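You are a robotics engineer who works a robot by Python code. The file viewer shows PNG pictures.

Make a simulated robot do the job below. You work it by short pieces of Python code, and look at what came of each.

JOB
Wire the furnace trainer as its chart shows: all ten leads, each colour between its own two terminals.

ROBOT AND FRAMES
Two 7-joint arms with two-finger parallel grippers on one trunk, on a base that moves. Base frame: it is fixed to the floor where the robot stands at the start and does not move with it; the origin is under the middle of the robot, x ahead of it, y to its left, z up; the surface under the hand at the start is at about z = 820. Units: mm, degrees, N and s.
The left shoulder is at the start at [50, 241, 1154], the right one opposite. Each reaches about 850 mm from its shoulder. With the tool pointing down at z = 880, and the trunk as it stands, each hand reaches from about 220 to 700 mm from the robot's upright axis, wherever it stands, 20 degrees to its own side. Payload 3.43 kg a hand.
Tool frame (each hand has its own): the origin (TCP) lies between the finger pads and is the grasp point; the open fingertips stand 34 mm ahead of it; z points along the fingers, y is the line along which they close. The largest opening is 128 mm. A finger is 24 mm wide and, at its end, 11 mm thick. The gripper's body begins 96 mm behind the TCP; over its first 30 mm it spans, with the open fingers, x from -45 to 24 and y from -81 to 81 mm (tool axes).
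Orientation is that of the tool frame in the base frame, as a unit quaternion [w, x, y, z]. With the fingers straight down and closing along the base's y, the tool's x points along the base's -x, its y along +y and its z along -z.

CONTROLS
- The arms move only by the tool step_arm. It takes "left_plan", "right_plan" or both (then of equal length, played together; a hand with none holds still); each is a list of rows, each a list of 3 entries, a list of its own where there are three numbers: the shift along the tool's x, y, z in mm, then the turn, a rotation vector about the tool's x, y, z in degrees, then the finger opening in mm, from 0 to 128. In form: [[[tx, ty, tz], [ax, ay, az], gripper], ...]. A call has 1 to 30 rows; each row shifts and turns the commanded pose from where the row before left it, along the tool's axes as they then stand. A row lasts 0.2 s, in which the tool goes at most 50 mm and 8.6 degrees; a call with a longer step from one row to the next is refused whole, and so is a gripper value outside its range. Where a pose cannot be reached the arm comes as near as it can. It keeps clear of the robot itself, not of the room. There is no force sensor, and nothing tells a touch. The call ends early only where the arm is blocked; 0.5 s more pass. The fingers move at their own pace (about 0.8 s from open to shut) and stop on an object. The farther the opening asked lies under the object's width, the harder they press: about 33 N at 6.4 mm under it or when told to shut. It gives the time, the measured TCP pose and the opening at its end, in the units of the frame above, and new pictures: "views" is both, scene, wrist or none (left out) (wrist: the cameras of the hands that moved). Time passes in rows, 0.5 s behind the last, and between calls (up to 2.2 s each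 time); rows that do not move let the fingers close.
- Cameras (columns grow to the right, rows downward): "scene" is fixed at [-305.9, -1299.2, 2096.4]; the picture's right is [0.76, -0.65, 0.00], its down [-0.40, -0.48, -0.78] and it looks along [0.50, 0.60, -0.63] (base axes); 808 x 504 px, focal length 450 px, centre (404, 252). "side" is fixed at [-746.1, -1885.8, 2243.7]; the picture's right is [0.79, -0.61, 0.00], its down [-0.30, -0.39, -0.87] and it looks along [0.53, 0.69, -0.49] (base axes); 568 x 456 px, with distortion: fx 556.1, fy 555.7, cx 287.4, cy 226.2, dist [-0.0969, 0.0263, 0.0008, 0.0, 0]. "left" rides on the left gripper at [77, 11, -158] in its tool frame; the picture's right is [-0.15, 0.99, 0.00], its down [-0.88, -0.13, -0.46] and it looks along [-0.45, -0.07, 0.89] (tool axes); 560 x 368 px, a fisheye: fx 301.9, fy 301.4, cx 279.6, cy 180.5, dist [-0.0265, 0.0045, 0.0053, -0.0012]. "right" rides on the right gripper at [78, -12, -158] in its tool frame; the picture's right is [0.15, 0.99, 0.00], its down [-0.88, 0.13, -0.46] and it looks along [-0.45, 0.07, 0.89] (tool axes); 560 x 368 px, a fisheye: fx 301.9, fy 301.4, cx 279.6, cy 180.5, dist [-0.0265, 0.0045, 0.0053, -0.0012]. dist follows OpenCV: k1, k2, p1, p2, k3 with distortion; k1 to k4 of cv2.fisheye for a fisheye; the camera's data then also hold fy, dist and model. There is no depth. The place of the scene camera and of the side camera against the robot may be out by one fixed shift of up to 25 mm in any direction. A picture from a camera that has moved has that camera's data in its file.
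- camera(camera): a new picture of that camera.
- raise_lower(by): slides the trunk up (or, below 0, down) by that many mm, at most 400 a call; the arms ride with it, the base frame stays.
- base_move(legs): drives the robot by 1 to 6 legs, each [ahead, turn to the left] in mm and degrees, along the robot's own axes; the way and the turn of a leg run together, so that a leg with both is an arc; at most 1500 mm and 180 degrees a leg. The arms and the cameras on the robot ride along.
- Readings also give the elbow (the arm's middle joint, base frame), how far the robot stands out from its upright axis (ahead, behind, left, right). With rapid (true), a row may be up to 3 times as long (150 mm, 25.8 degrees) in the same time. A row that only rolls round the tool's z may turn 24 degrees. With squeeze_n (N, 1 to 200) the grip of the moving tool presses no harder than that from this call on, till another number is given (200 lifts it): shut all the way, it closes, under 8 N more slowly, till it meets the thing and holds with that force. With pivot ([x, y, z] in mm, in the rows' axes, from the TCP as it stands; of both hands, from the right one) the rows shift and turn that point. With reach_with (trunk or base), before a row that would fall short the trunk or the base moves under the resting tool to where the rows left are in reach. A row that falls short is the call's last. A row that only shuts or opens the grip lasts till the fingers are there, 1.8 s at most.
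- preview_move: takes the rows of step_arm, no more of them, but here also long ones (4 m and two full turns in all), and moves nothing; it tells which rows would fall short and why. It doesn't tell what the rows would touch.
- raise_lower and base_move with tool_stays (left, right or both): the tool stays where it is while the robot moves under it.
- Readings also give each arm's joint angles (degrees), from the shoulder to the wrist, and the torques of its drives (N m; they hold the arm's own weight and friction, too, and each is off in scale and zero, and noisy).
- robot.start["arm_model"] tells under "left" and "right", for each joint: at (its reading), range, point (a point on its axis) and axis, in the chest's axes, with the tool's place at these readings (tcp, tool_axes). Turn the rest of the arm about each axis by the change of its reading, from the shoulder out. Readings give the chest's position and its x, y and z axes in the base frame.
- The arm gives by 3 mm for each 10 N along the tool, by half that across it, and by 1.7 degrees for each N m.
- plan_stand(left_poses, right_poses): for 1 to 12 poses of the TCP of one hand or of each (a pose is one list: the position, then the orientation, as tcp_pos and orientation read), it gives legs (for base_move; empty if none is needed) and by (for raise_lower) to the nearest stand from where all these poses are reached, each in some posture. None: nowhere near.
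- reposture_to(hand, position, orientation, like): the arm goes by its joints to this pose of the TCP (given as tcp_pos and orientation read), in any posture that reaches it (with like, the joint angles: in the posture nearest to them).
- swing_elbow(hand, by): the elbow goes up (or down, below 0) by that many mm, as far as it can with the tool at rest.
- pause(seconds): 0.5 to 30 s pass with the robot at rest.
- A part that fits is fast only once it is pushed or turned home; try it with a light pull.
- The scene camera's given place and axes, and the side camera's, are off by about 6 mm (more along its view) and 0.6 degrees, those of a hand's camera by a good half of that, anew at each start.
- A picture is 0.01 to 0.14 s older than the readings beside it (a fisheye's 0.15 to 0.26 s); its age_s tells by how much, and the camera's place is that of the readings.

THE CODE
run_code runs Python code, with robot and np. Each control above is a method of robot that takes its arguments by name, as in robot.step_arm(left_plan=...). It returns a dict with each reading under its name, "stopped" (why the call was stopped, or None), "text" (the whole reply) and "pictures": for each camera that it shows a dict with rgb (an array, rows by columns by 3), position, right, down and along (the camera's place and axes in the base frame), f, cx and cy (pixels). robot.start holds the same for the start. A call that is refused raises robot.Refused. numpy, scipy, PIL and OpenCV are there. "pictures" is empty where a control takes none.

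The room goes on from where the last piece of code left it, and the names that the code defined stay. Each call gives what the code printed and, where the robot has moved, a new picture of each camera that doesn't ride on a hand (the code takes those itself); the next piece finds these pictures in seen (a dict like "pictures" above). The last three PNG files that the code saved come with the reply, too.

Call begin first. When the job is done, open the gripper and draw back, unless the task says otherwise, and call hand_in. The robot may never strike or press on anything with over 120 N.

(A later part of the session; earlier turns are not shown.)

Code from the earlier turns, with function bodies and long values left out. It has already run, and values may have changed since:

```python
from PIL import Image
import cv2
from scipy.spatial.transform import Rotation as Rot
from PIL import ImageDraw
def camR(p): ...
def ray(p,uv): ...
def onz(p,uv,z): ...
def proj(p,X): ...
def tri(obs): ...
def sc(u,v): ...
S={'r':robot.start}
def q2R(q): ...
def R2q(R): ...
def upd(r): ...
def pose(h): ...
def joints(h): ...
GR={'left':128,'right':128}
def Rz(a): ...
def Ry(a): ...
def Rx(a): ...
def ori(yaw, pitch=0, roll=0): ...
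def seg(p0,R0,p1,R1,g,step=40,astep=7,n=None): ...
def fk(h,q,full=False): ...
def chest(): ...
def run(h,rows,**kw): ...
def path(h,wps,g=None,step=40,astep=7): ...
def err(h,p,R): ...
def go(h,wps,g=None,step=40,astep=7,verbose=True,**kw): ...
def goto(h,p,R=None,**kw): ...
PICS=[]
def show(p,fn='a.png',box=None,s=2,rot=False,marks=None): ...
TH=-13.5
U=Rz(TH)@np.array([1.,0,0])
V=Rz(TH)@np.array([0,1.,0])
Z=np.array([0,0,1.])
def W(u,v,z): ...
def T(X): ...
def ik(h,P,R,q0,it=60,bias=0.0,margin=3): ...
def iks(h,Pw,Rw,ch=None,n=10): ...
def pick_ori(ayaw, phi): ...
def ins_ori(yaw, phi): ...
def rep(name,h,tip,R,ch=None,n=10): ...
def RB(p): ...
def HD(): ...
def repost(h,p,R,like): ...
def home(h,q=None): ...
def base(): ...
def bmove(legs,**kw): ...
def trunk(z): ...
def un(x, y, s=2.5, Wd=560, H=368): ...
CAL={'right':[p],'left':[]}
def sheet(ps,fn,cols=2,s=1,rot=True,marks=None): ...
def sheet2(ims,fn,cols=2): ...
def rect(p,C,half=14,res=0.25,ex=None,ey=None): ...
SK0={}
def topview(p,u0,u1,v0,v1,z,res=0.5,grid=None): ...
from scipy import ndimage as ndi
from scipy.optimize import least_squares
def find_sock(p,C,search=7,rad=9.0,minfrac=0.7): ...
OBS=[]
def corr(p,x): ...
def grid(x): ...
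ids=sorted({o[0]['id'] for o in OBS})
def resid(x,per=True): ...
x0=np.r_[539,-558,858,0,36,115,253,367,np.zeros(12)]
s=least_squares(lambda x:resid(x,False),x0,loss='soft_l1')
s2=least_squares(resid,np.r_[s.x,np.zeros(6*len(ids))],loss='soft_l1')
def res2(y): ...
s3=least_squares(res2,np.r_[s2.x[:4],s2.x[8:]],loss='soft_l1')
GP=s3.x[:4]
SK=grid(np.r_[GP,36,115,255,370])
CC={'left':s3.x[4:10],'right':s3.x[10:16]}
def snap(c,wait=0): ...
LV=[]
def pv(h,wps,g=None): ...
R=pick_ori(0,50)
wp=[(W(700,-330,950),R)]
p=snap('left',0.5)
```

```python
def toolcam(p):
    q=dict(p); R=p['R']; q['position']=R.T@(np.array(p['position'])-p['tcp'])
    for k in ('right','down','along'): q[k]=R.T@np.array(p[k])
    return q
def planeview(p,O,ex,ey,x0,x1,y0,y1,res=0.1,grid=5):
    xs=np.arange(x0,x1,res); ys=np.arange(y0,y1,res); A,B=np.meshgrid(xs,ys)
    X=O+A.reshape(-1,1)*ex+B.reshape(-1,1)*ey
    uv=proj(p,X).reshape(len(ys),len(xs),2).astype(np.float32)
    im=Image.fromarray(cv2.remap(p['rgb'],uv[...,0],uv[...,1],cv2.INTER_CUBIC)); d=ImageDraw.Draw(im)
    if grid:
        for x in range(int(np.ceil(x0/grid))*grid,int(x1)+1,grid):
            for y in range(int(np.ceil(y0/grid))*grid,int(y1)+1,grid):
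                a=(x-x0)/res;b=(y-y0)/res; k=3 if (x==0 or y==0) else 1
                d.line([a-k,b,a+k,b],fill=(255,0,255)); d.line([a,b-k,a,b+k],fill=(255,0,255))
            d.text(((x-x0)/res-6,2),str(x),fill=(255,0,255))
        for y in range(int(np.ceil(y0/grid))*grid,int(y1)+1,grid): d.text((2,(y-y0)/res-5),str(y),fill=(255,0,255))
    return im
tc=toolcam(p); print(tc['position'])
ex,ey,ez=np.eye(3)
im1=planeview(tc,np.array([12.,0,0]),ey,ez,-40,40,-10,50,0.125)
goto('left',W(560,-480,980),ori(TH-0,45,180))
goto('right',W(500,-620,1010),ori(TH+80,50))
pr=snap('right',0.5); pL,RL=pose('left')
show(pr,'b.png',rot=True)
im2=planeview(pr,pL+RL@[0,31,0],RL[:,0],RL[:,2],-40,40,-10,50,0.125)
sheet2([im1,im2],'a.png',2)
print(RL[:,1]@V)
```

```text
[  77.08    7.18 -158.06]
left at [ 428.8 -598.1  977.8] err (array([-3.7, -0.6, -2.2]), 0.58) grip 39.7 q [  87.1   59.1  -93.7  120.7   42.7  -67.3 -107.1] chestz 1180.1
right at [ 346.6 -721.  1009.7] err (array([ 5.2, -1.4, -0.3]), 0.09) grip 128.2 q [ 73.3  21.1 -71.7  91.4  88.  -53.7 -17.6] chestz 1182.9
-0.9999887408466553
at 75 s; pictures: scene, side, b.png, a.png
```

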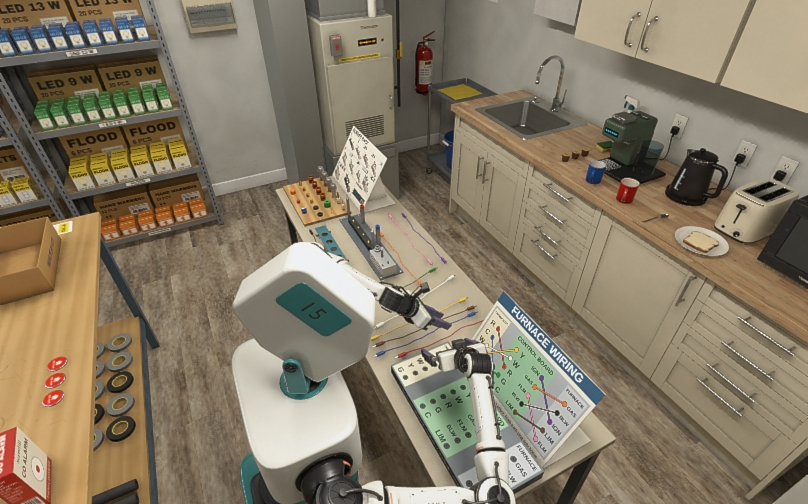

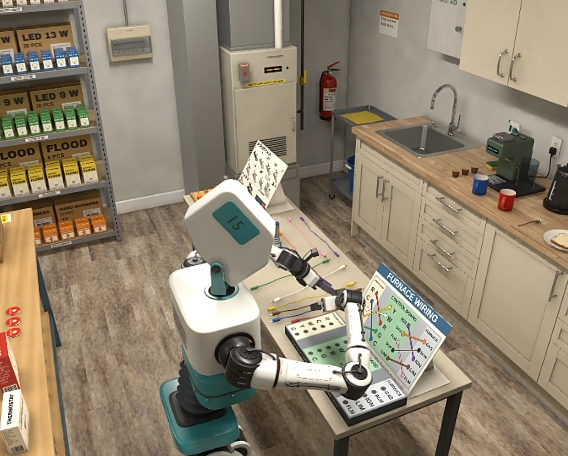

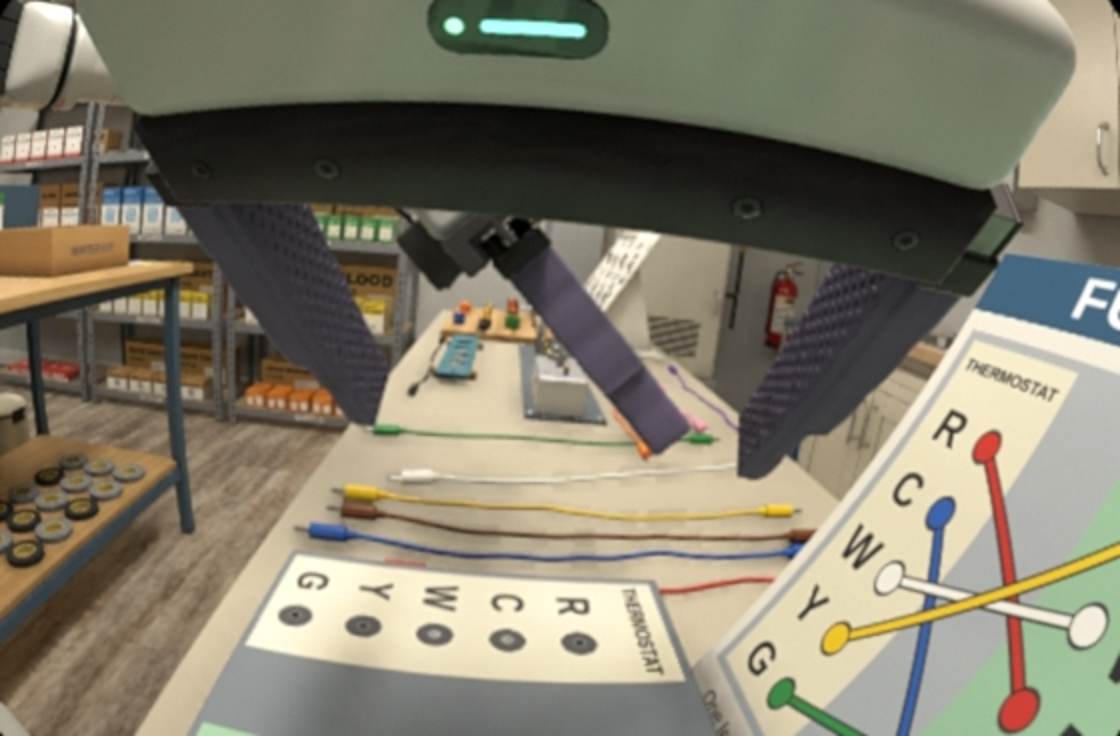

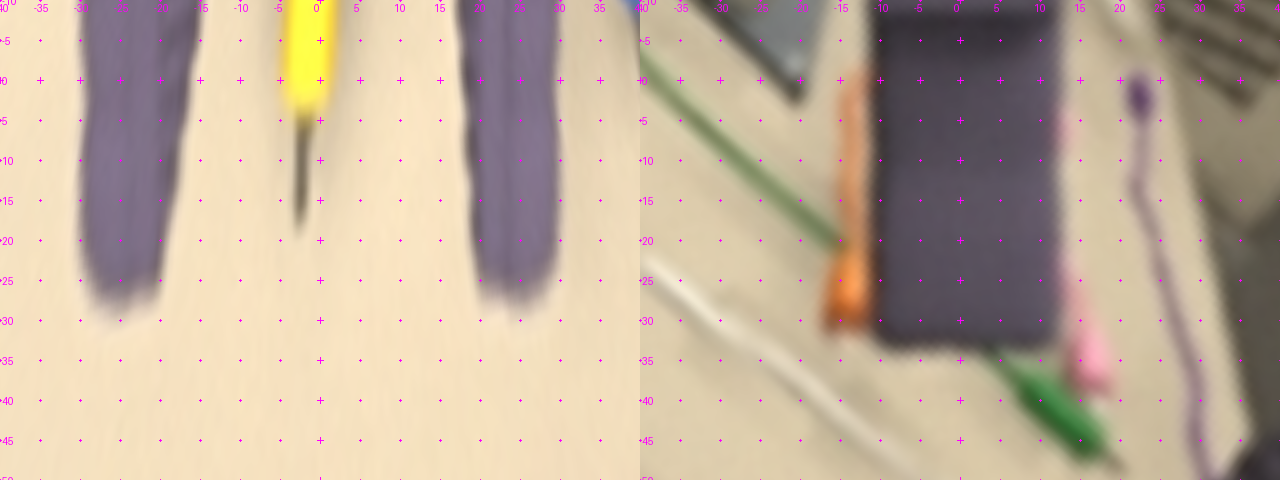

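```python
goto('right',W(460,-880,1080),ori(TH+70,45))
ZT=826.0  # plug axis height on the table
def grasp_pose(front,ayaw,phi=55,c1=20,h=4.5,zc=ZT):
    # front: centre of the body's front face (world); corner C1 sits c1 behind it and h below the axis
    a=Rz(TH+ayaw)@np.array([1.,0,0]); R=pick_ori(ayaw,phi)
    C1=np.array([front[0],front[1],zc])-a*c1-Z*h
    return C1-R@np.array([-12,0,34.]),R
P,R=grasp_pose(W(833,-440.5,826),0)
print(T(P))
goto('left',W(660,-400,980),R)
goto('left',P+Z*40,R,g=30)
for i in range(3): goto('left',P+Z*40,R,g=30)
print(T(S['r']['left_elbow']))
p=snap('left',0.5); show(p,'a.png',s=2)
topview(p,780,860,-480,-400,826,0.125,10).save('b.png')
```

```text
right at [ 239.2 -966.  1084. ] err (array([-2.7, -2.9,  4. ]), 0.26) grip 128.2 q [ 73.8  64.6 -58.  114.1 108.1 -66.7 -23.6] chestz 1185.3
[ 792.03 -440.5   850.83]
left at [ 550.  -545.6  977.6] err (array([ 1.6, -2.6, -2.4]), 0.27) grip 39.7 q [  85.9   59.3  -95.4   99.3   38.3  -45.9 -115.5] chestz 1172.9
left at [ 665.3 -611.9  891.4] err (array([-2. ,  1.3,  0.6]), 0.23) grip 29.8 q [  77.9   30.7  -97.    53.6   43.9  -28.1 -123.8] chestz 1172.9
left at [ 668.  -612.5  890.2] err (array([ 0.7,  0.7, -0.6]), 0.3) grip 29.8 q [  77.9   30.1  -97.1   52.2   44.8  -27.5 -124.7] chestz 1172.9
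left at [ 667.3 -612.5  890.5] err (array([-0. ,  0.7, -0.3]), 0.26) grip 29.8 q [  78.3   30.   -97.3   52.3   45.8  -28.1 -125.5] chestz 1172.8
left at [ 667.2 -613.8  894.7] err (array([-0.1, -0.6,  3.9]), 0.5) grip 29.8 q [  78.6   30.1  -97.3   52.3   47.   -28.1 -126.3] chestz 1172.9
[ 326.24 -343.22 1117.  ]
at 83 s; pictures: scene, side, a.png, b.png
```

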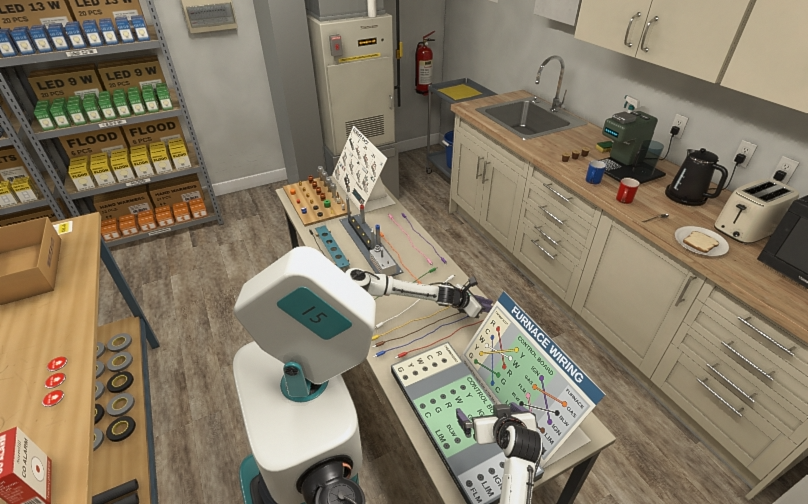

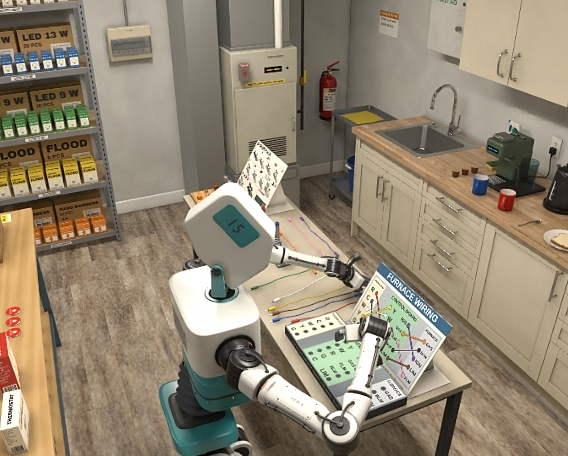

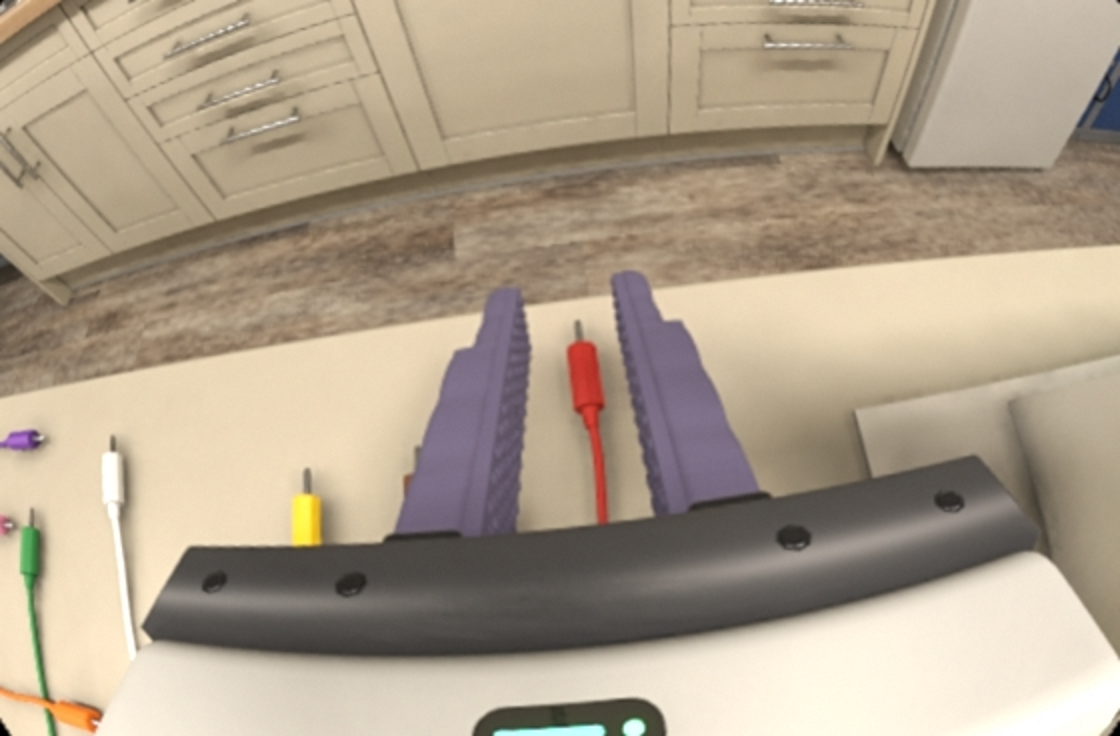

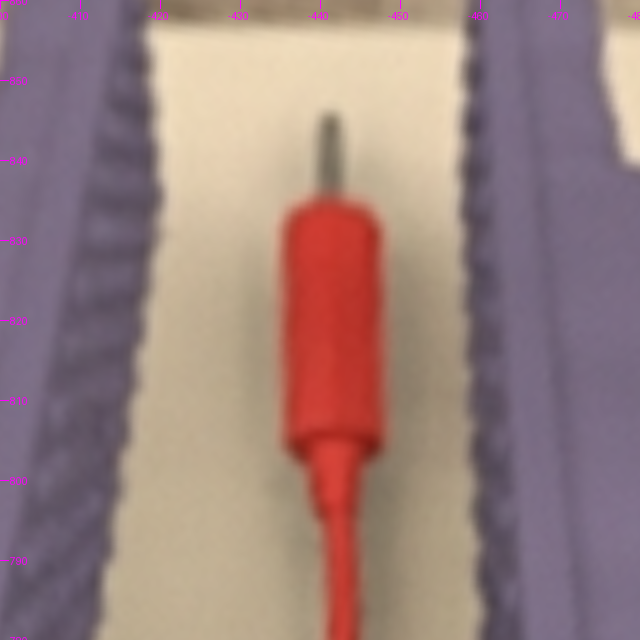

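```python
tgt=P+Z*40
def e_(): 
    d,a=err('left',tgt,R); return T(d),a,joints('left'),S['r']['chest position']
print('now',e_())
for i in range(2):
    upd(robot.pause(seconds=1)); print('pause',e_())
for i in range(3):
    run('left',[[[0,0,0],[0,0,0],30]]*3); print('zero',e_())
def rel(h,d,n=1,g=None,hold=0,**kw):
    R=pose(h)[1]; g=GR[h] if g is None else g
    return run(h,[[[float(x) for x in R.T@np.array(d,float)/n],[0,0,0],float(g)]]*n+[[[0,0,0],[0,0,0],float(g)]]*hold,**kw)
for i in range(6):
    rel('left',-Z*1.5); print('down1.5',e_())
for i in range(4):
    rel('left',U*1); print('u+1',e_())
for i in range(4):
    rel('left',V*1); print('v+1',e_())
```

```text
now (array([ 0.04, -0.61,  4.  ]), 0.5, array([  78.6,   30.1,  -97.3,   52.4,   47. ,  -28.1, -126.3]), [-166.1, -701.5, 1172.9])
pause (array([-0.03, -0.73,  3.9 ]), 0.5, array([  78.6,   30.1,  -97.3,   52.4,   47. ,  -28.1, -126.3]), [-166.1, -701.5, 1172.9])
pause (array([-0.03, -0.73,  3.9 ]), 0.5, array([  78.6,   30.1,  -97.3,   52.4,   47. ,  -28.1, -126.3]), [-166.1, -701.5, 1172.9])
zero (array([-0.03, -0.73,  3.9 ]), 0.5, array([  78.6,   30.1,  -97.3,   52.4,   47. ,  -28.1, -126.3]), [-166.1, -701.5, 1172.9])
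zero (array([-0.03, -0.73,  3.9 ]), 0.5, array([  78.6,   30.1,  -97.3,   52.4,   47. ,  -28.1, -126.3]), [-166.1, -701.5, 1172.9])
zero (array([-0.03, -0.73,  3.9 ]), 0.5, array([  78.6,   30.1,  -97.3,   52.4,   47. ,  -28.1, -126.3]), [-166.1, -701.5, 1172.9])
down1.5 (array([-0.2 , -0.46,  2.9 ]), 0.5, array([  78.5,   30. ,  -97.3,   52.2,   46.9,  -28. , -126.2]), [-166.0, -701.5, 1172.9])
down1.5 (array([0.05, 0.22, 1.7 ]), 0.5, array([  78.4,   29.9,  -97.3,   52.1,   46.9,  -27.9, -126.2]), [-166.0, -701.5, 1172.9])
down1.5 (array([0.55, 1.98, 0.  ]), 0.5, array([  78.1,   30. ,  -97.3,   52. ,   46.7,  -27.7, -126.1]), [-166.0, -701.4, 1172.9])
down1.5 (array([-0.28,  1.58, -3.8 ]), 0.5, array([  77.9,   29.9,  -97.3,   51.7,   46.6,  -27.5, -126. ]), [-166.0, -701.5, 1172.9])
down1.5 (array([ 1.68,  0.71, -3.2 ]), 0.5, array([  77.8,   29.6,  -97.3,   51.1,   46.8,  -27.3, -126.3]), [-166.0, -701.5, 1172.9])
down1.5 (array([-1.15,  1.78, -4.4 ]), 0.58, array([  77.7,   29.8,  -97.3,   51.5,   46.4,  -27.3, -125.9]), [-166.1, -701.4, 1172.9])
u+1 (array([ 0.13,  1.16, -4.3 ]), 0.5, array([  77.7,   29.4,  -97.3,   50.7,   46.9,  -27.1, -126.5]), [-166.1, -701.5, 1172.9])
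u+1 (array([ 2.77,  0.46, -4.7 ]), 0.58, array([  77.7,   29.1,  -97.4,   50.3,   47.3,  -26.9, -126.8]), [-166.0, -701.5, 1172.9])
u+1 (array([ 3.62,  0.77, -3.7 ]), 0.53, array([  77.8,   28.8,  -97.4,   49.7,   48. ,  -26.8, -127.5]), [-166.0, -701.5, 1172.9])
u+1 (array([ 5.69, -0.59, -3.5 ]), 0.48, array([  77.9,   28.3,  -97.4,   48.9,   48.6,  -26.6, -128.1]), [-166.0, -701.6, 1172.9])
v+1 (array([ 5.15,  0.82, -2.7 ]), 0.5, array([  77.9,   28.5,  -97.4,   49. ,   48.6,  -26.5, -128.1]), [-166.1, -701.5, 1172.9])
v+1 (array([ 5.2 ,  1.04, -2.7 ]), 0.5, array([  77.9,   28.5,  -97.4,   49. ,   48.6,  -26.5, -128.1]), [-166.1, -701.5, 1172.9])
v+1 (array([ 3.55,  3.63, -3.6 ]), 0.53, array([  77.9,   29. ,  -97.4,   49.7,   48.4,  -26.6, -127.9]), [-166.1, -701.4, 1172.9])
v+1 (array([ 4.19,  4.4 , -4.  ]), 0.5, array([  77.8,   28.9,  -97.5,   49.2,   48.7,  -26.3, -128.3]), [-166.0, -701.5, 1172.9])
at 94 s; pictures: scene, side
```

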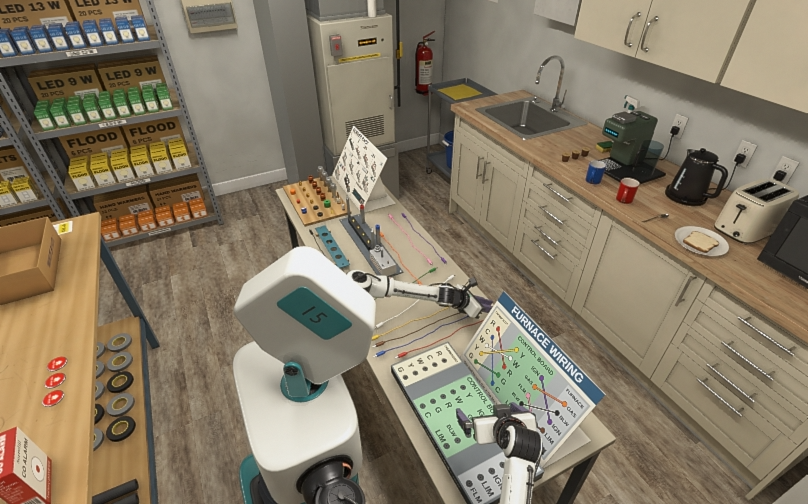

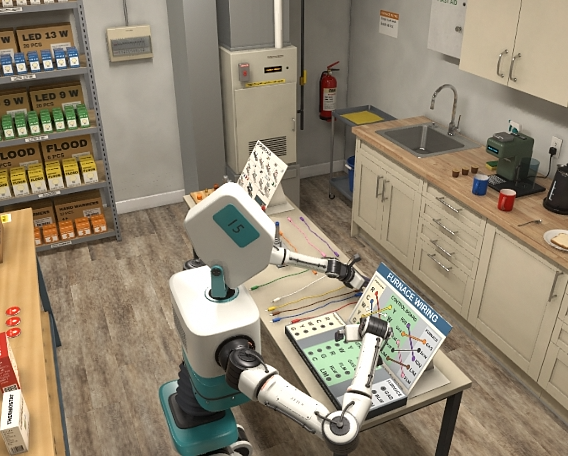

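```python
def redc(p):
    im=np.array(topview(p,795,845,-455,-425,826,0.2)).astype(float)
    w=np.clip((im[...,0]-im[...,1]-50)/60,0,1); ys,xs=np.mgrid[:w.shape[0],:w.shape[1]]
    wd=w.sum(1)*0.2; m=(wd>8)[:,None]
    return np.array([845-0.2*(ys*w*m).sum()/(w*m).sum(),-425-0.2*(xs*w*m).sum()/(w*m).sum()])
for name,d in [('tiny',Z*0.02)]*4+[('0.3',Z*0.3)]*4+[('up',Z*3),('dn',-Z*3)]*3:
    rel('left',d); p=snap('left'); print(name,e_()[0],redc(p),joints('left'))
```

```text
tiny [ 4.14  4.18 -4.1 ] [ 816.29 -441.83] [  77.8   28.9  -97.5   49.2   48.7  -26.3 -128.2]
tiny [ 4.06  4.06 -4.1 ] [ 816.55 -441.76] [  77.8   28.9  -97.5   49.2   48.7  -26.3 -128.2]
tiny [ 4.06  4.06 -4.1 ] [ 816.65 -441.74] [  77.8   28.9  -97.5   49.2   48.7  -26.3 -128.2]
tiny [ 4.06  4.06 -4.  ] [ 816.58 -441.77] [  77.8   28.9  -97.5   49.2   48.7  -26.3 -128.2]
0.3 [ 4.49  3.14 -2.5 ] [ 817.01 -441.11] [  77.9   29.   -97.4   49.4   48.7  -26.5 -128.3]
0.3 [ 4.57  3.26 -2.5 ] [ 816.56 -441.04] [  77.9   29.   -97.4   49.4   48.7  -26.5 -128.3]
0.3 [ 4.29  4.84 -3.1 ] [ 817.58 -440.82] [  78.    29.1  -97.4   49.5   48.8  -26.6 -128.3]
0.3 [ 4.39  4.86 -3.1 ] [ 817.46 -440.7 ] [  78.    29.1  -97.4   49.5   48.8  -26.6 -128.3]
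up [2.74 5.29 1.3 ] [ 819.25 -441.06] [  78.3   29.3  -97.4   50.    49.   -26.9 -128.5]
dn [ 5.1   3.59 -3.5 ] [ 817.59 -440.81] [  77.9   28.9  -97.4   49.3   48.8  -26.5 -128.4]
up [ 4.6   3.98 -0.1 ] [ 817.9  -442.68] [  78.1   29.1  -97.4   49.6   49.   -26.8 -128.5]
dn [ 4.11  3.45 -2.2 ] [ 815.71 -441.56] [  77.9   29.2  -97.3   49.8   48.5  -26.7 -128.1]
up [3.73 4.19 0.2 ] [ 820.55 -443.04] [  78.3   29.2  -97.3   49.8   49.   -26.9 -128.5]
dn [ 4.83  3.01 -3.8 ] [ 817.62 -441.83] [  77.9   28.9  -97.3   49.2   48.8  -26.5 -128.5]
at 100 s; pictures: scene, side
```

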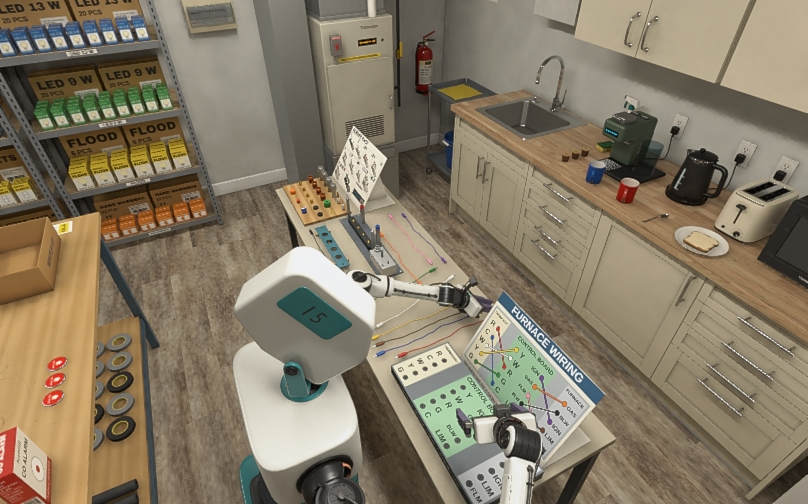

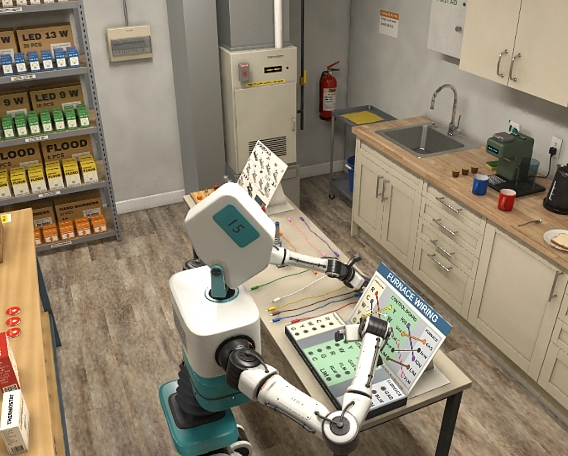

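```python
ref=None
for name,d in [('up',Z*1),('dn',-Z*1)]*4:
    rel('left',d); e0=e_()[0]; p=snap('left',1.0); c=redc(p)
    print(name,e0,e_()[0],c,'px',proj(p,W(c[0],c[1],826)),T(p['position']))
```

```text
up [ 3.78  4.82 -2.  ] [ 4.    5.18 -1.8 ] [ 817.55 -440.07] px [297.51 188.16] [ 713.07 -440.86 1044.12]
dn [ 4.01  5.59 -3.5 ] [ 3.96  5.37 -3.7 ] [ 816.22 -441.54] px [297.46 187.38] [ 711.8  -442.4  1042.53]
up [ 3.96  5.37 -3.6 ] [ 4.03  5.49 -3.6 ] [ 816.23 -441.55] px [297.66 187.43] [ 711.88 -442.28 1042.53]
dn [ 4.67  3.69 -1.6 ] [ 4.62  3.47 -1.5 ] [ 817.72 -441.29] px [297.21 188.47] [ 713.91 -442.61 1043.23]
up [ 4.62  3.47 -1.5 ] [ 4.62  3.47 -1.5 ] [ 817.64 -441.25] px [297.31 188.52] [ 713.88 -442.52 1043.23]
dn [ 4.62  3.47 -1.5 ] [ 4.62  3.47 -1.5 ] [ 817.63 -441.23] px [297.28 188.53] [ 713.88 -442.52 1043.23]
up [ 4.62  3.47 -1.5 ] [ 4.62  3.47 -1.5 ] [ 817.65 -441.23] px [297.27 188.52] [ 713.88 -442.52 1043.23]
dn [ 4.62  3.47 -1.5 ] [ 4.62  3.47 -1.5 ] [ 817.61 -441.22] px [297.28 188.56] [ 713.88 -442.52 1043.23]
at 111 s; pictures: scene, side
```

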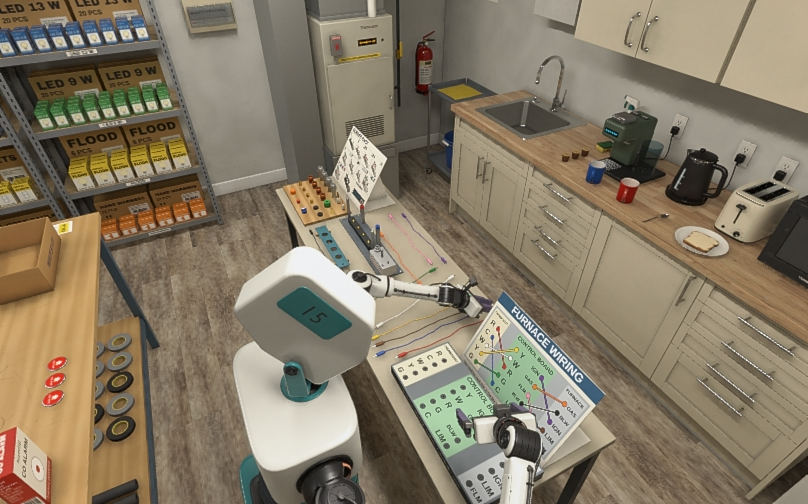

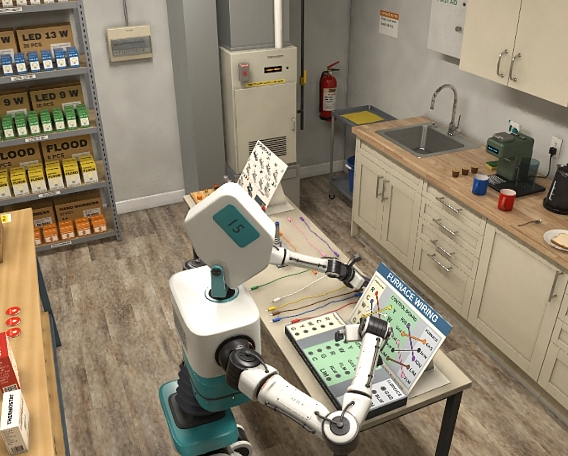

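```python
CMD={}; CN={}
def sync(h): CMD[h]=pose(h); CN[h]=1
for h in GR: sync(h)
def run(h,rows,gain=None,**kw):
    r=None
    for i in range(0,len(rows),30):
        part=rows[i:i+30]
        r=upd(robot.step_arm(**{h+'_plan':part},views='none',**kw))
        p,R=CMD[h]; p0=p.copy()
        for t,a,g in part:
            p=p+R@np.array(t); R=R@Rot.from_rotvec(np.radians(a)).as_matrix()
        GR[h]=part[-1][2]
        pm,Rm=pose(h)
        if r['stopped'] or np.linalg.norm(pm-p)>12:
            print('STOPPED/SHORT',r['stopped'],T(pm-p),r['text'][:300] if not r['stopped'] else ''); sync(h); S['bad']=True; break
        if gain is None:
            if np.linalg.norm(p-p0)>3: CN[h]+=1; k=max(0.25,1/CN[h])
            else: k=0
        else: k=gain
        CMD[h]=(p+k*(pm-p),R@Rot.from_rotvec(k*Rot.from_matrix(R.T@Rm).as_rotvec()).as_matrix())
    return r
def path(h,wps,g=None,step=40,astep=7):
    p,R=CMD[h]; g=GR[h] if g is None else g; rows=[]
    for p1,R1 in wps:
        p1=np.array(p1,float); R1=R if R1 is None else R1
        rows+=seg(p,R,p1,R1,g,step,astep); p,R=p1,R1
    return rows,p,R
def go(h,wps,g=None,step=40,astep=7,verbose=True,hold=0,**kw):
    S['bad']=False
    rows,p,R=path(h,wps,g,step,astep); rows+=[[[0,0,0],[0,0,0],rows[-1][2]]]*hold
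    r=run(h,rows,**kw)
    if verbose:
        d,a=err(h,p,R); print(h,'at',np.round(T(pose(h)[0]),1),'err',np.round(T(d),1),a,'grip',S['r'][h+'_grip_width'],'q',[int(x) for x in joints(h)],'elb',[int(x) for x in T(S['r'][h+'_elbow'])])
    if S['bad']: raise RuntimeError('move fell short')
    return r
def rel(h,d,g=None,step=40,**kw): return go(h,[(CMD[h][0]+np.array(d,float),None)],g=g,step=step,**kw)
def grip(h,g,**kw):
    r=run(h,[[[0,0,0],[0,0,0],float(g)]]*2,**kw); print(h,'grip',S['r'][h+'_grip_width']); return r
_rp=repost; _bm=bmove; _tr=trunk
def repost(h,p,R,like):
    r=_rp(h,p,R,like); CMD[h]=(np.array(p,float),R); CN[h]=3; return r
def bmove(legs,**kw):
    r=_bm(legs,**kw); [sync(h) for h in GR]; return r
def trunk(z):
    _tr(z); [sync(h) for h in GR]
def hv(yaw): return Rz(TH+yaw)@np.array([1.,0,0])
def find_plug(p,front,ayaw,zc=ZT,sr=6,fn=None):
    a=hv(ayaw); b=hv(ayaw+90); O=np.array([front[0],front[1],zc])-a*14; res=0.25
    im=np.array(planeview(p,O,-b,-a,-22,22,-38,38,res,grid=0))
    lab=cv2.cvtColor(im.astype(np.float32)/255,cv2.COLOR_RGB2Lab)
    def samp(img,x,pts):
        c,s=np.cos(np.radians(x[2])),np.sin(np.radians(x[2]))
        X=x[0]+c*pts[:,0]-s*pts[:,1]; Y=x[1]+s*pts[:,0]+c*pts[:,1]
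        return np.stack([ndi.map_coordinates(img[...,k],[(Y+38)/res,(X+22)/res],order=1,mode='nearest') for k in range(3)],1)
    lab[...,0]*=0.6
    d=O-np.array(p['position']); d/=np.linalg.norm(d)
    hw=5.9/np.sqrt(1-(d@b)**2/((d@b)**2+d[2]**2)); hl=14+5*abs(d@a/d[2])*0.75
    ys=np.linspace(-11,11,12); E=[];N=[]
    for s_ in (-1,1):
        E+=[(s_*hw,y) for y in ys]; N+=[(s_,0)]*12
        E+=[(x,-hl) for x in (s_*3.2,s_*3.8,s_*4.2)]; N+=[(0,-1)]*3
        E+=[(s_*4.6,hl-0.7)]; N+=[(0,1)]
    E=np.array(E,float);N=np.array(N,float)
    def score(x): return np.sqrt(np.linalg.norm(samp(lab,x,E+N*0.9)-samp(lab,x,E-N*0.9),axis=1)).mean()
    best=max(((score((x,y,t)),x,y,t) for x in np.arange(-sr,sr+.1,1) for y in np.arange(-sr,sr+.1,1.5) for t in (-9,-4.5,0,4.5,9)))
    from scipy.optimize import minimize
    x=minimize(lambda x:-score(x),best[1:],method='Nelder-Mead',options={'initial_simplex':np.array(best[1:])+np.array([[0,0,0],[.7,0,0],[0,1,0],[0,0,3]])}).x
    yaw=ayaw-x[2]; C=O-b*x[0]-a*x[1]; F=C+hv(yaw)*14
    I=Image.fromarray(im); dr=ImageDraw.Draw(I); c,s=np.cos(np.radians(x[2])),np.sin(np.radians(x[2]))
    px=lambda u,v:((x[0]+c*u-s*v+22)/res,(x[1]+s*u+c*v+38)/res)
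    dr.line([px(-hw,-14),px(hw,-14),px(hw,14),px(-hw,14),px(-hw,-14)],fill=(0,255,255)); dr.line([px(0,-14),px(0,-27)],fill=(0,255,255))
    S['im']=I
    if fn: I.save(fn)
    print('plug front',np.round(T(F),1),'yaw %.1f'%yaw,'score %.2f'%score(x))
    return F,yaw
F,yaw=find_plug(p,W(833,-440.5,826),0); ims=[S['im']]
P,R=grasp_pose(F,yaw)
goto('left',P+Z*25,R); goto('left',P+Z*12,R)
p=snap('left',0.6); F2,yaw2=find_plug(p,F,yaw); ims.append(S['im']); sheet2(ims,'a.png',2)
```

```text
plug front [ 831.7 -440.9  826. ] yaw 0.8 score 5.53
left at [ 790.8 -441.2  874.1] err [ 0.1  0.3 -1.7] 0.38 grip 29.8 q [75, 29, -96, 50, 41, -26, -121] elb [327, -345, 1102]
left at [ 788.5 -441.4  863.1] err [-2.2  0.1  0.3] 0.44 grip 29.8 q [74, 28, -96, 49, 39, -26, -120] elb [326, -351, 1095]
plug front [ 831.6 -441.2  826. ] yaw 1.7 score 5.82
at 113 s; pictures: scene, side, a.png
```

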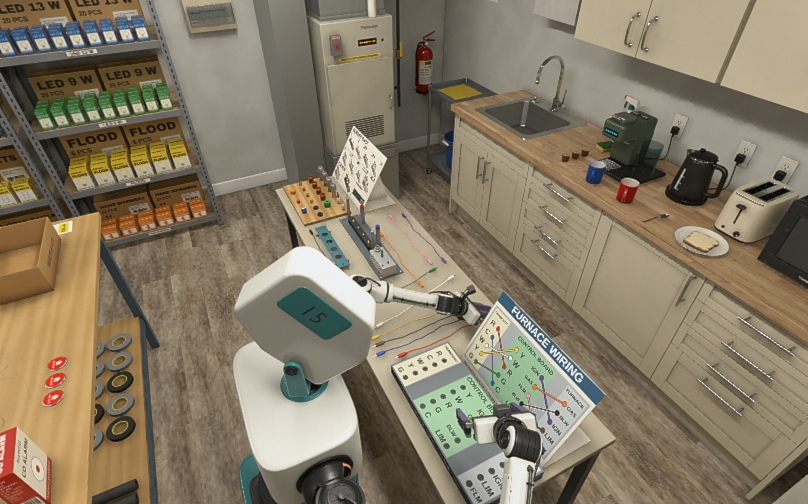

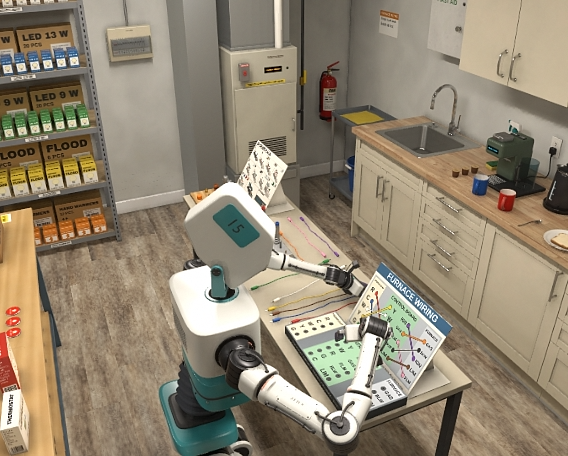

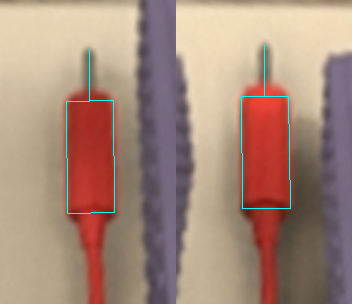

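```python
P,R=grasp_pose(F2,1.2)
goto('left',P,R,step=6)
p1=snap('left',0.5)
grip('left',0)
p2=snap('left',0.5)
rel('left',Z*40-U*10,step=15)
p3=snap('left',0.5)
sheet2([show(q,None,box=(230,100,350,220),s=3.5) for q in (p1,p2,p3)],'a.png',3)
```

```text
left at [ 790.4 -442.6  851. ] err [-0.3 -0.6  0.2] 0.27 grip 29.8 q [73, 27, -96, 47, 38, -24, -119] elb [328, -358, 1085]
left grip 11.2
left at [ 782.8 -441.6  890.6] err [ 2.2  0.6 -0.3] 0.46 grip 11.2 q [77, 31, -95, 56, 40, -31, -120] elb [323, -338, 1112]
at 117 s; pictures: scene, side, a.png
```

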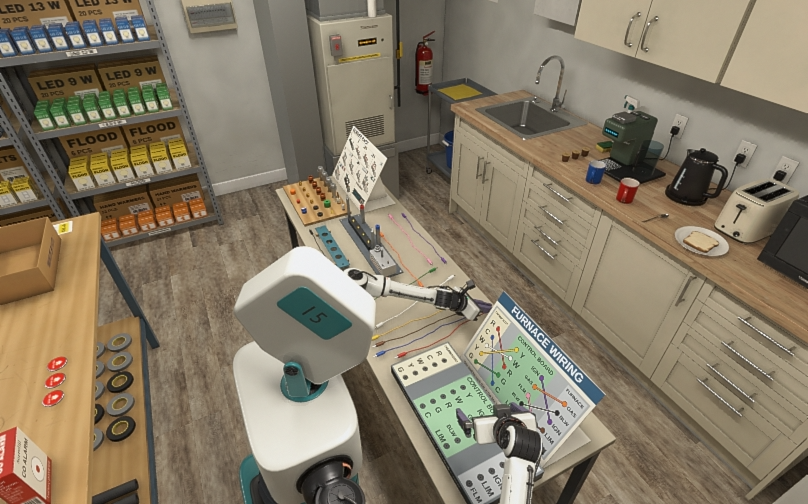

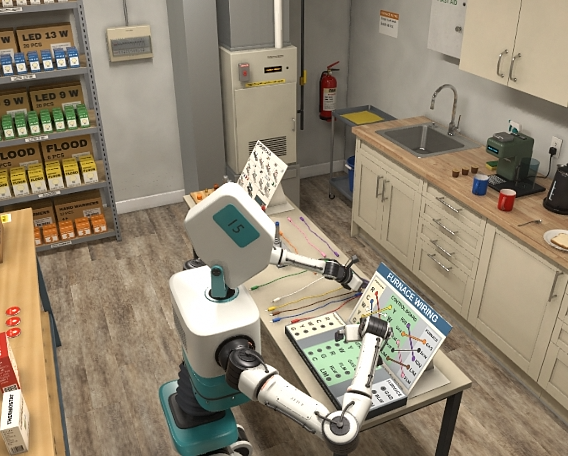

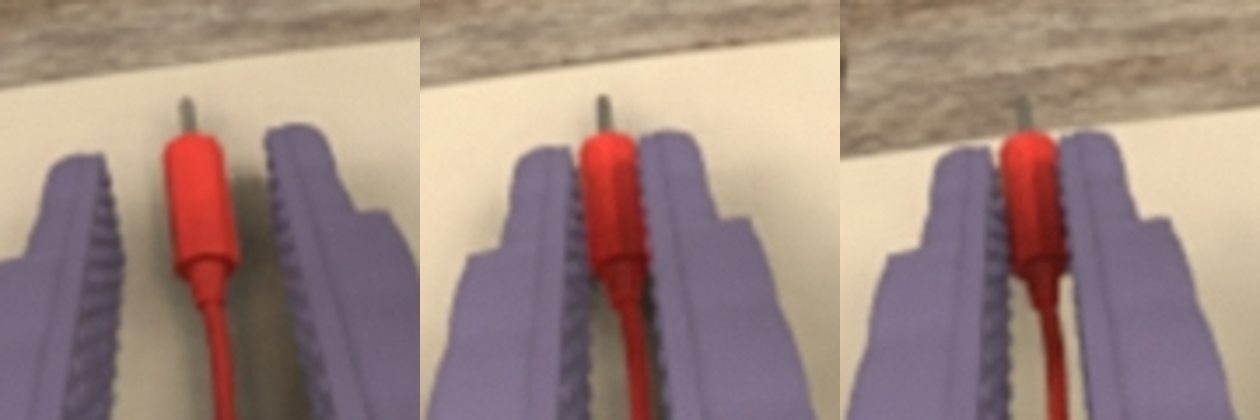

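```python
wp=[(W(700,-440,1000),pick_ori(0,58)),(W(620,-440,1120),pick_ori(-5,65)),(W(550,-440,1220),pick_ori(-15,70)),(W(520,-460,1310),pick_ori(-25,72))]
pv('left',wp)
go('left',wp,step=25)
goto('right',W(470,-680,1000),ori(TH+85,50))
pr=snap('right',1.5); show(pr,'a.png',rot=True)
ps=snap('side'); show(ps,'b.png',box=(250,130,430,360),s=4)
```

```text
preview left every row is in reach
left at [ 521.9 -459.7 1310.4] err [2.  0.4 0.4] 0.35 grip 11.2 q [115, 75, -75, 116, 87, -54, -154] elb [141, -185, 1219]
right at [ 470.2 -678.  1000. ] err [0.1 2.  0. ] 0.29 grip 128.2 q [70, 31, -69, 101, 95, -56, -25] elb [307, -1111, 1088]
at 126 s; pictures: scene, side, a.png, b.png
```

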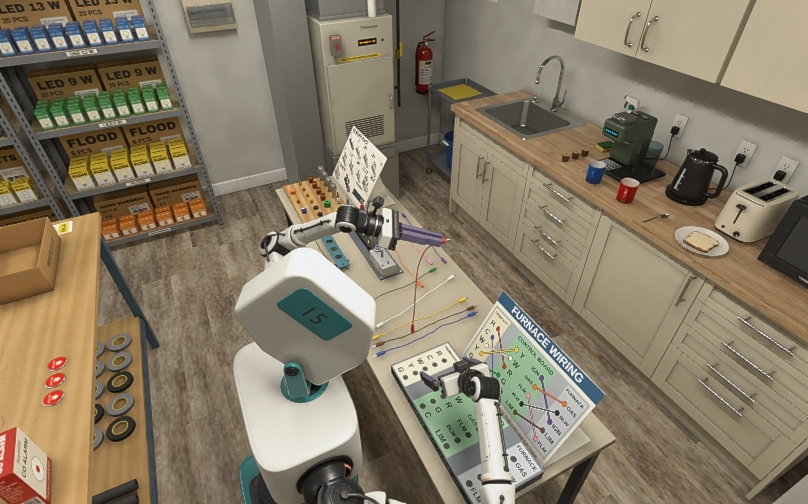

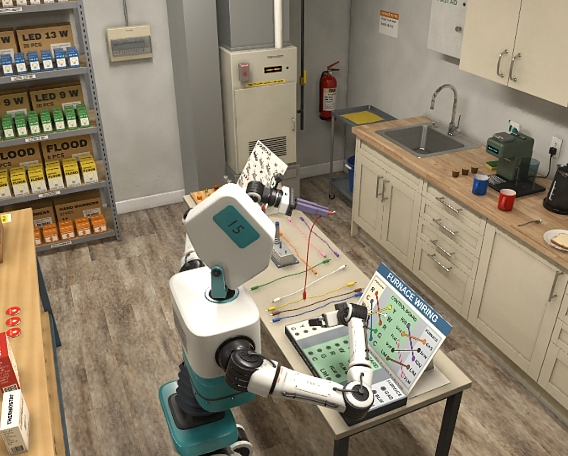

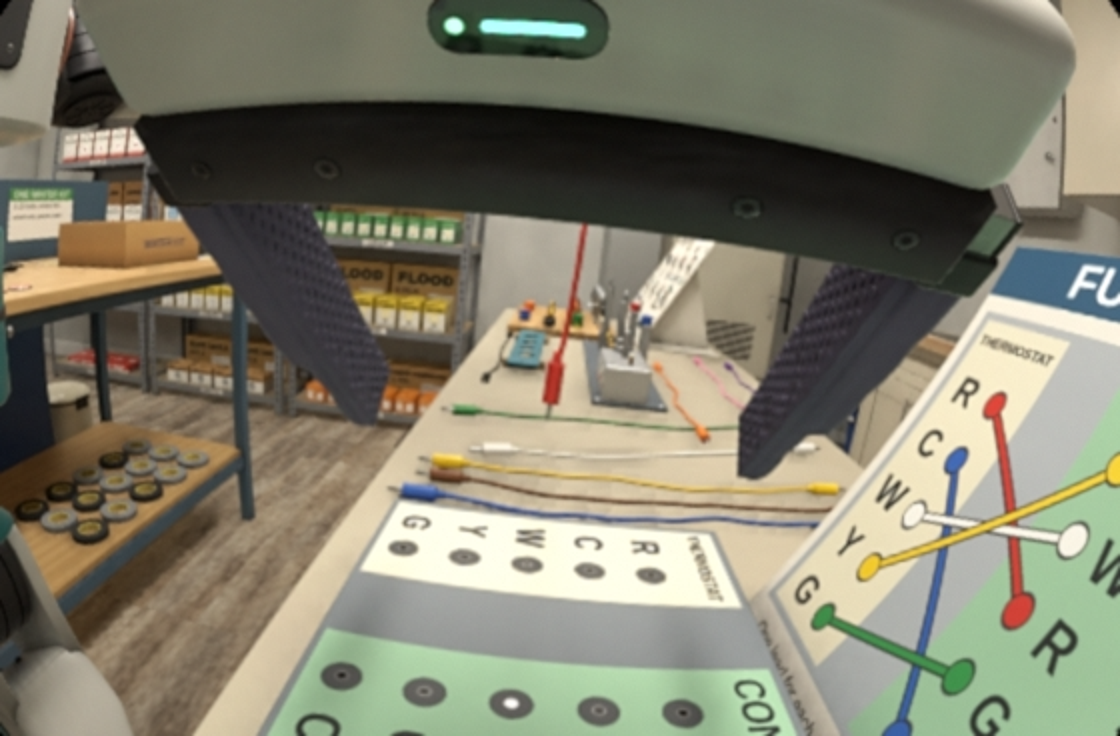

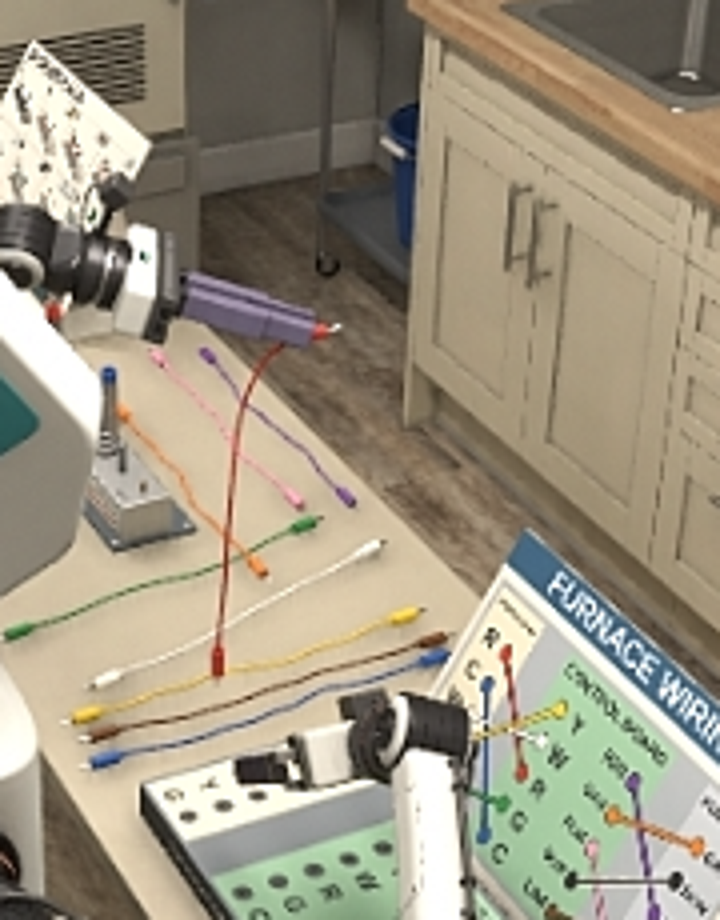

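```python
from scipy.optimize import minimize
def pnp(p,verbose=False,search=5):
    ob=[]
    for k,C in SK.items():
        if k in USED: continue
        f=find_sock(p,C,search=search)
        if f: ob.append((C,f[0]))
    if len(ob)==0:
        p['nsock']=0; return p
    Xs=np.array([o[0] for o in ob]); uv=np.array([o[1] for o in ob])
    def r(x): return np.r_[((np.atleast_2d(proj(corr(p,x),Xs))-uv)/0.1).ravel(),x/np.array([1,1,1,.2,.2,.2])]
    s=least_squares(r,np.zeros(6),loss='soft_l1'); q=corr(p,s.x); q['nsock']=len(ob)
    if 'tcp' in p:
        dR=camR(q)@camR(p).T; q['R']=dR@p['R']; q['tcp']=np.array(q['position'])+dR@(p['tcp']-np.array(p['position']))
    if verbose: print('pnp',p['name'],len(ob),np.round(s.x,2),'rms %.2f'%(np.sqrt(np.mean(s.fun[:-6]**2))*.1))
    return q
USED=set()
def unit(v): return np.array(v,float)/np.linalg.norm(v)
def fit2d(p,C0,a0,sr=(6,6),angs=(-6,0,6),col=None):
    d=unit(C0-np.array(p['position'])); a=unit(a0); b=unit(np.cross(d,a)); res=0.25
    X0=sr[0]+14; Y0=sr[1]+32
    im=np.array(planeview(p,C0,-b,a,-X0,X0,-Y0,Y0,res,grid=0))
    lab=cv2.cvtColor(im.astype(np.float32)/255,cv2.COLOR_RGB2Lab); lab[...,0]*=0.6
    def samp(x,pts):
        c,s=np.cos(np.radians(x[2])),np.sin(np.radians(x[2]))
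        X=x[0]+c*pts[:,0]-s*pts[:,1]; Y=x[1]+s*pts[:,0]+c*pts[:,1]
        return cv2.remap(lab,((X+X0)/res).astype(np.float32)[None],((Y+Y0)/res).astype(np.float32)[None],cv2.INTER_LINEAR,borderMode=cv2.BORDER_REPLICATE)[0]
    k=abs(d@a)/np.sqrt(1-(d@a)**2); hw=5.85; E=[];N=[]
    for s_ in (-1,1):
        E+=[(s_*hw,y) for y in np.linspace(-11.5,11.5,10)]; N+=[(s_,0)]*10
        for x in (3.0,3.5,4.0): E+=[(s_*x,14+k*np.sqrt(33-x*x))]; N+=[(0,1)]
        for x in (4.4,4.7): E+=[(s_*x,-14-k*np.sqrt(33-x*x))]; N+=[(0,-1)]
    E=np.array(E,float);N=np.array(N,float)
    def score(x):
        I=samp(x,E-N*1.0); O=samp(x,E+N*1.0)
        sc=np.sqrt(np.linalg.norm(O-I,axis=1)).mean()-0.06*np.linalg.norm(I-np.median(I,0),axis=1).mean()
        if col is not None: sc-=0.06*np.linalg.norm(I.mean(0)-col)
        return sc
    best=max(((score((x,y,t)),x,y,t) for x in np.arange(-sr[0],sr[0]+.1,1) for y in np.arange(-sr[1],sr[1]+.1,1.5) for t in angs))
    x=minimize(lambda x:-score(x),best[1:],method='Nelder-Mead',options={'initial_simplex':np.array(best[1:])+np.array([[0,0,0],[.7,0,0],[0,1,0],[0,0,3]])}).x
    c,s=np.cos(np.radians(x[2])),np.sin(np.radians(x[2]))
    C=C0-b*x[0]+a*x[1]; ax=b*s+a*c
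    I=Image.fromarray(im); dr=ImageDraw.Draw(I)
    px=lambda u,v:((x[0]+c*u-s*v+X0)/res,(x[1]+s*u+c*v+Y0)/res)
    dr.line([px(-hw,-14),px(hw,-14),px(hw,14),px(-hw,14),px(-hw,-14)],fill=(0,255,255)); dr.line([px(0,14),px(0,27)],fill=(0,255,255))
    return dict(p=p,C=C,ax=ax,n=unit(np.cross(C-np.array(p['position']),ax)),im=I,score=score(x),col=samp(x,E-N).mean(0))
def labcol(rgb):
    c=cv2.cvtColor(np.array([[rgb]],np.float32)/255,cv2.COLOR_RGB2Lab)[0,0]; c[0]*=0.6; return c
X,e=tri([(pr,un(553,382,2)),(ps,(250+217/4-.4,130+661/4-.4))]); print(T(X),e)
pL,RL=CMD['left']; print('B rel. to left TCP',T(X-pL))
goto('right',W(450,-800,1020),ori(TH+85,40),g=40)
goto('left',W(530,-650,1320),None,step=15)
Bc=X+CMD['left'][0]-pL
fs=[]
for i in range(4):
    p=pnp(snap('right',1.3),True); f=fit2d(p,Bc,-Z,sr=(22,16),col=labcol((190,35,35))); fs.append(f); print(T(f['C']),T(f['ax']),f['score'])
sheet2([f['im'] for f in fs],'a.png',4); show(p,'b.png',rot=True,s=1.5)
```

```text
[ 477.16 -455.69  949.46] [array([-6.2,  4.2]), array([-1.6,  2.1])]
B rel. to left TCP [ -43.32    4.23 -360.64]
right at [ 447.5 -798.5 1015.8] err [-2.5  1.5 -4.2] 0.33 grip 39.5 q [72, 48, -65, 109, 101, -69, -29] elb [258, -1184, 1120]
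left at [ 532.1 -648.3 1316.6] err [ 2.2  1.8 -3.4] 0.28 grip 11.2 q [118, 44, -79, 117, 62, -63, -118] elb [260, -277, 1294]
pnp right 8 [-1.16 -0.31  1.17  0.01  0.02  0.01] rms 0.04
[ 479.07 -644.27  967.01] [ 0.06 -0.01 -1.  ] -1.2195239
pnp right 8 [-1.17 -0.32  1.19  0.01  0.02  0.02] rms 0.05
[ 480.6  -644.47  966.89] [-0.02  0.   -1.  ] -1.2084498
pnp right 8 [-1.15 -0.35  1.21  0.    0.02  0.01] rms 0.05
[ 480.78 -644.5   966.9 ] [-0.03  0.   -1.  ] -1.2298391
pnp right 8 [-1.18 -0.26  1.2   0.01  0.02  0.01] rms 0.05
[ 480.48 -644.46  966.96] [-0.02  0.   -1.  ] -1.2720718
at 140 s; pictures: scene, side, a.png, b.png
```

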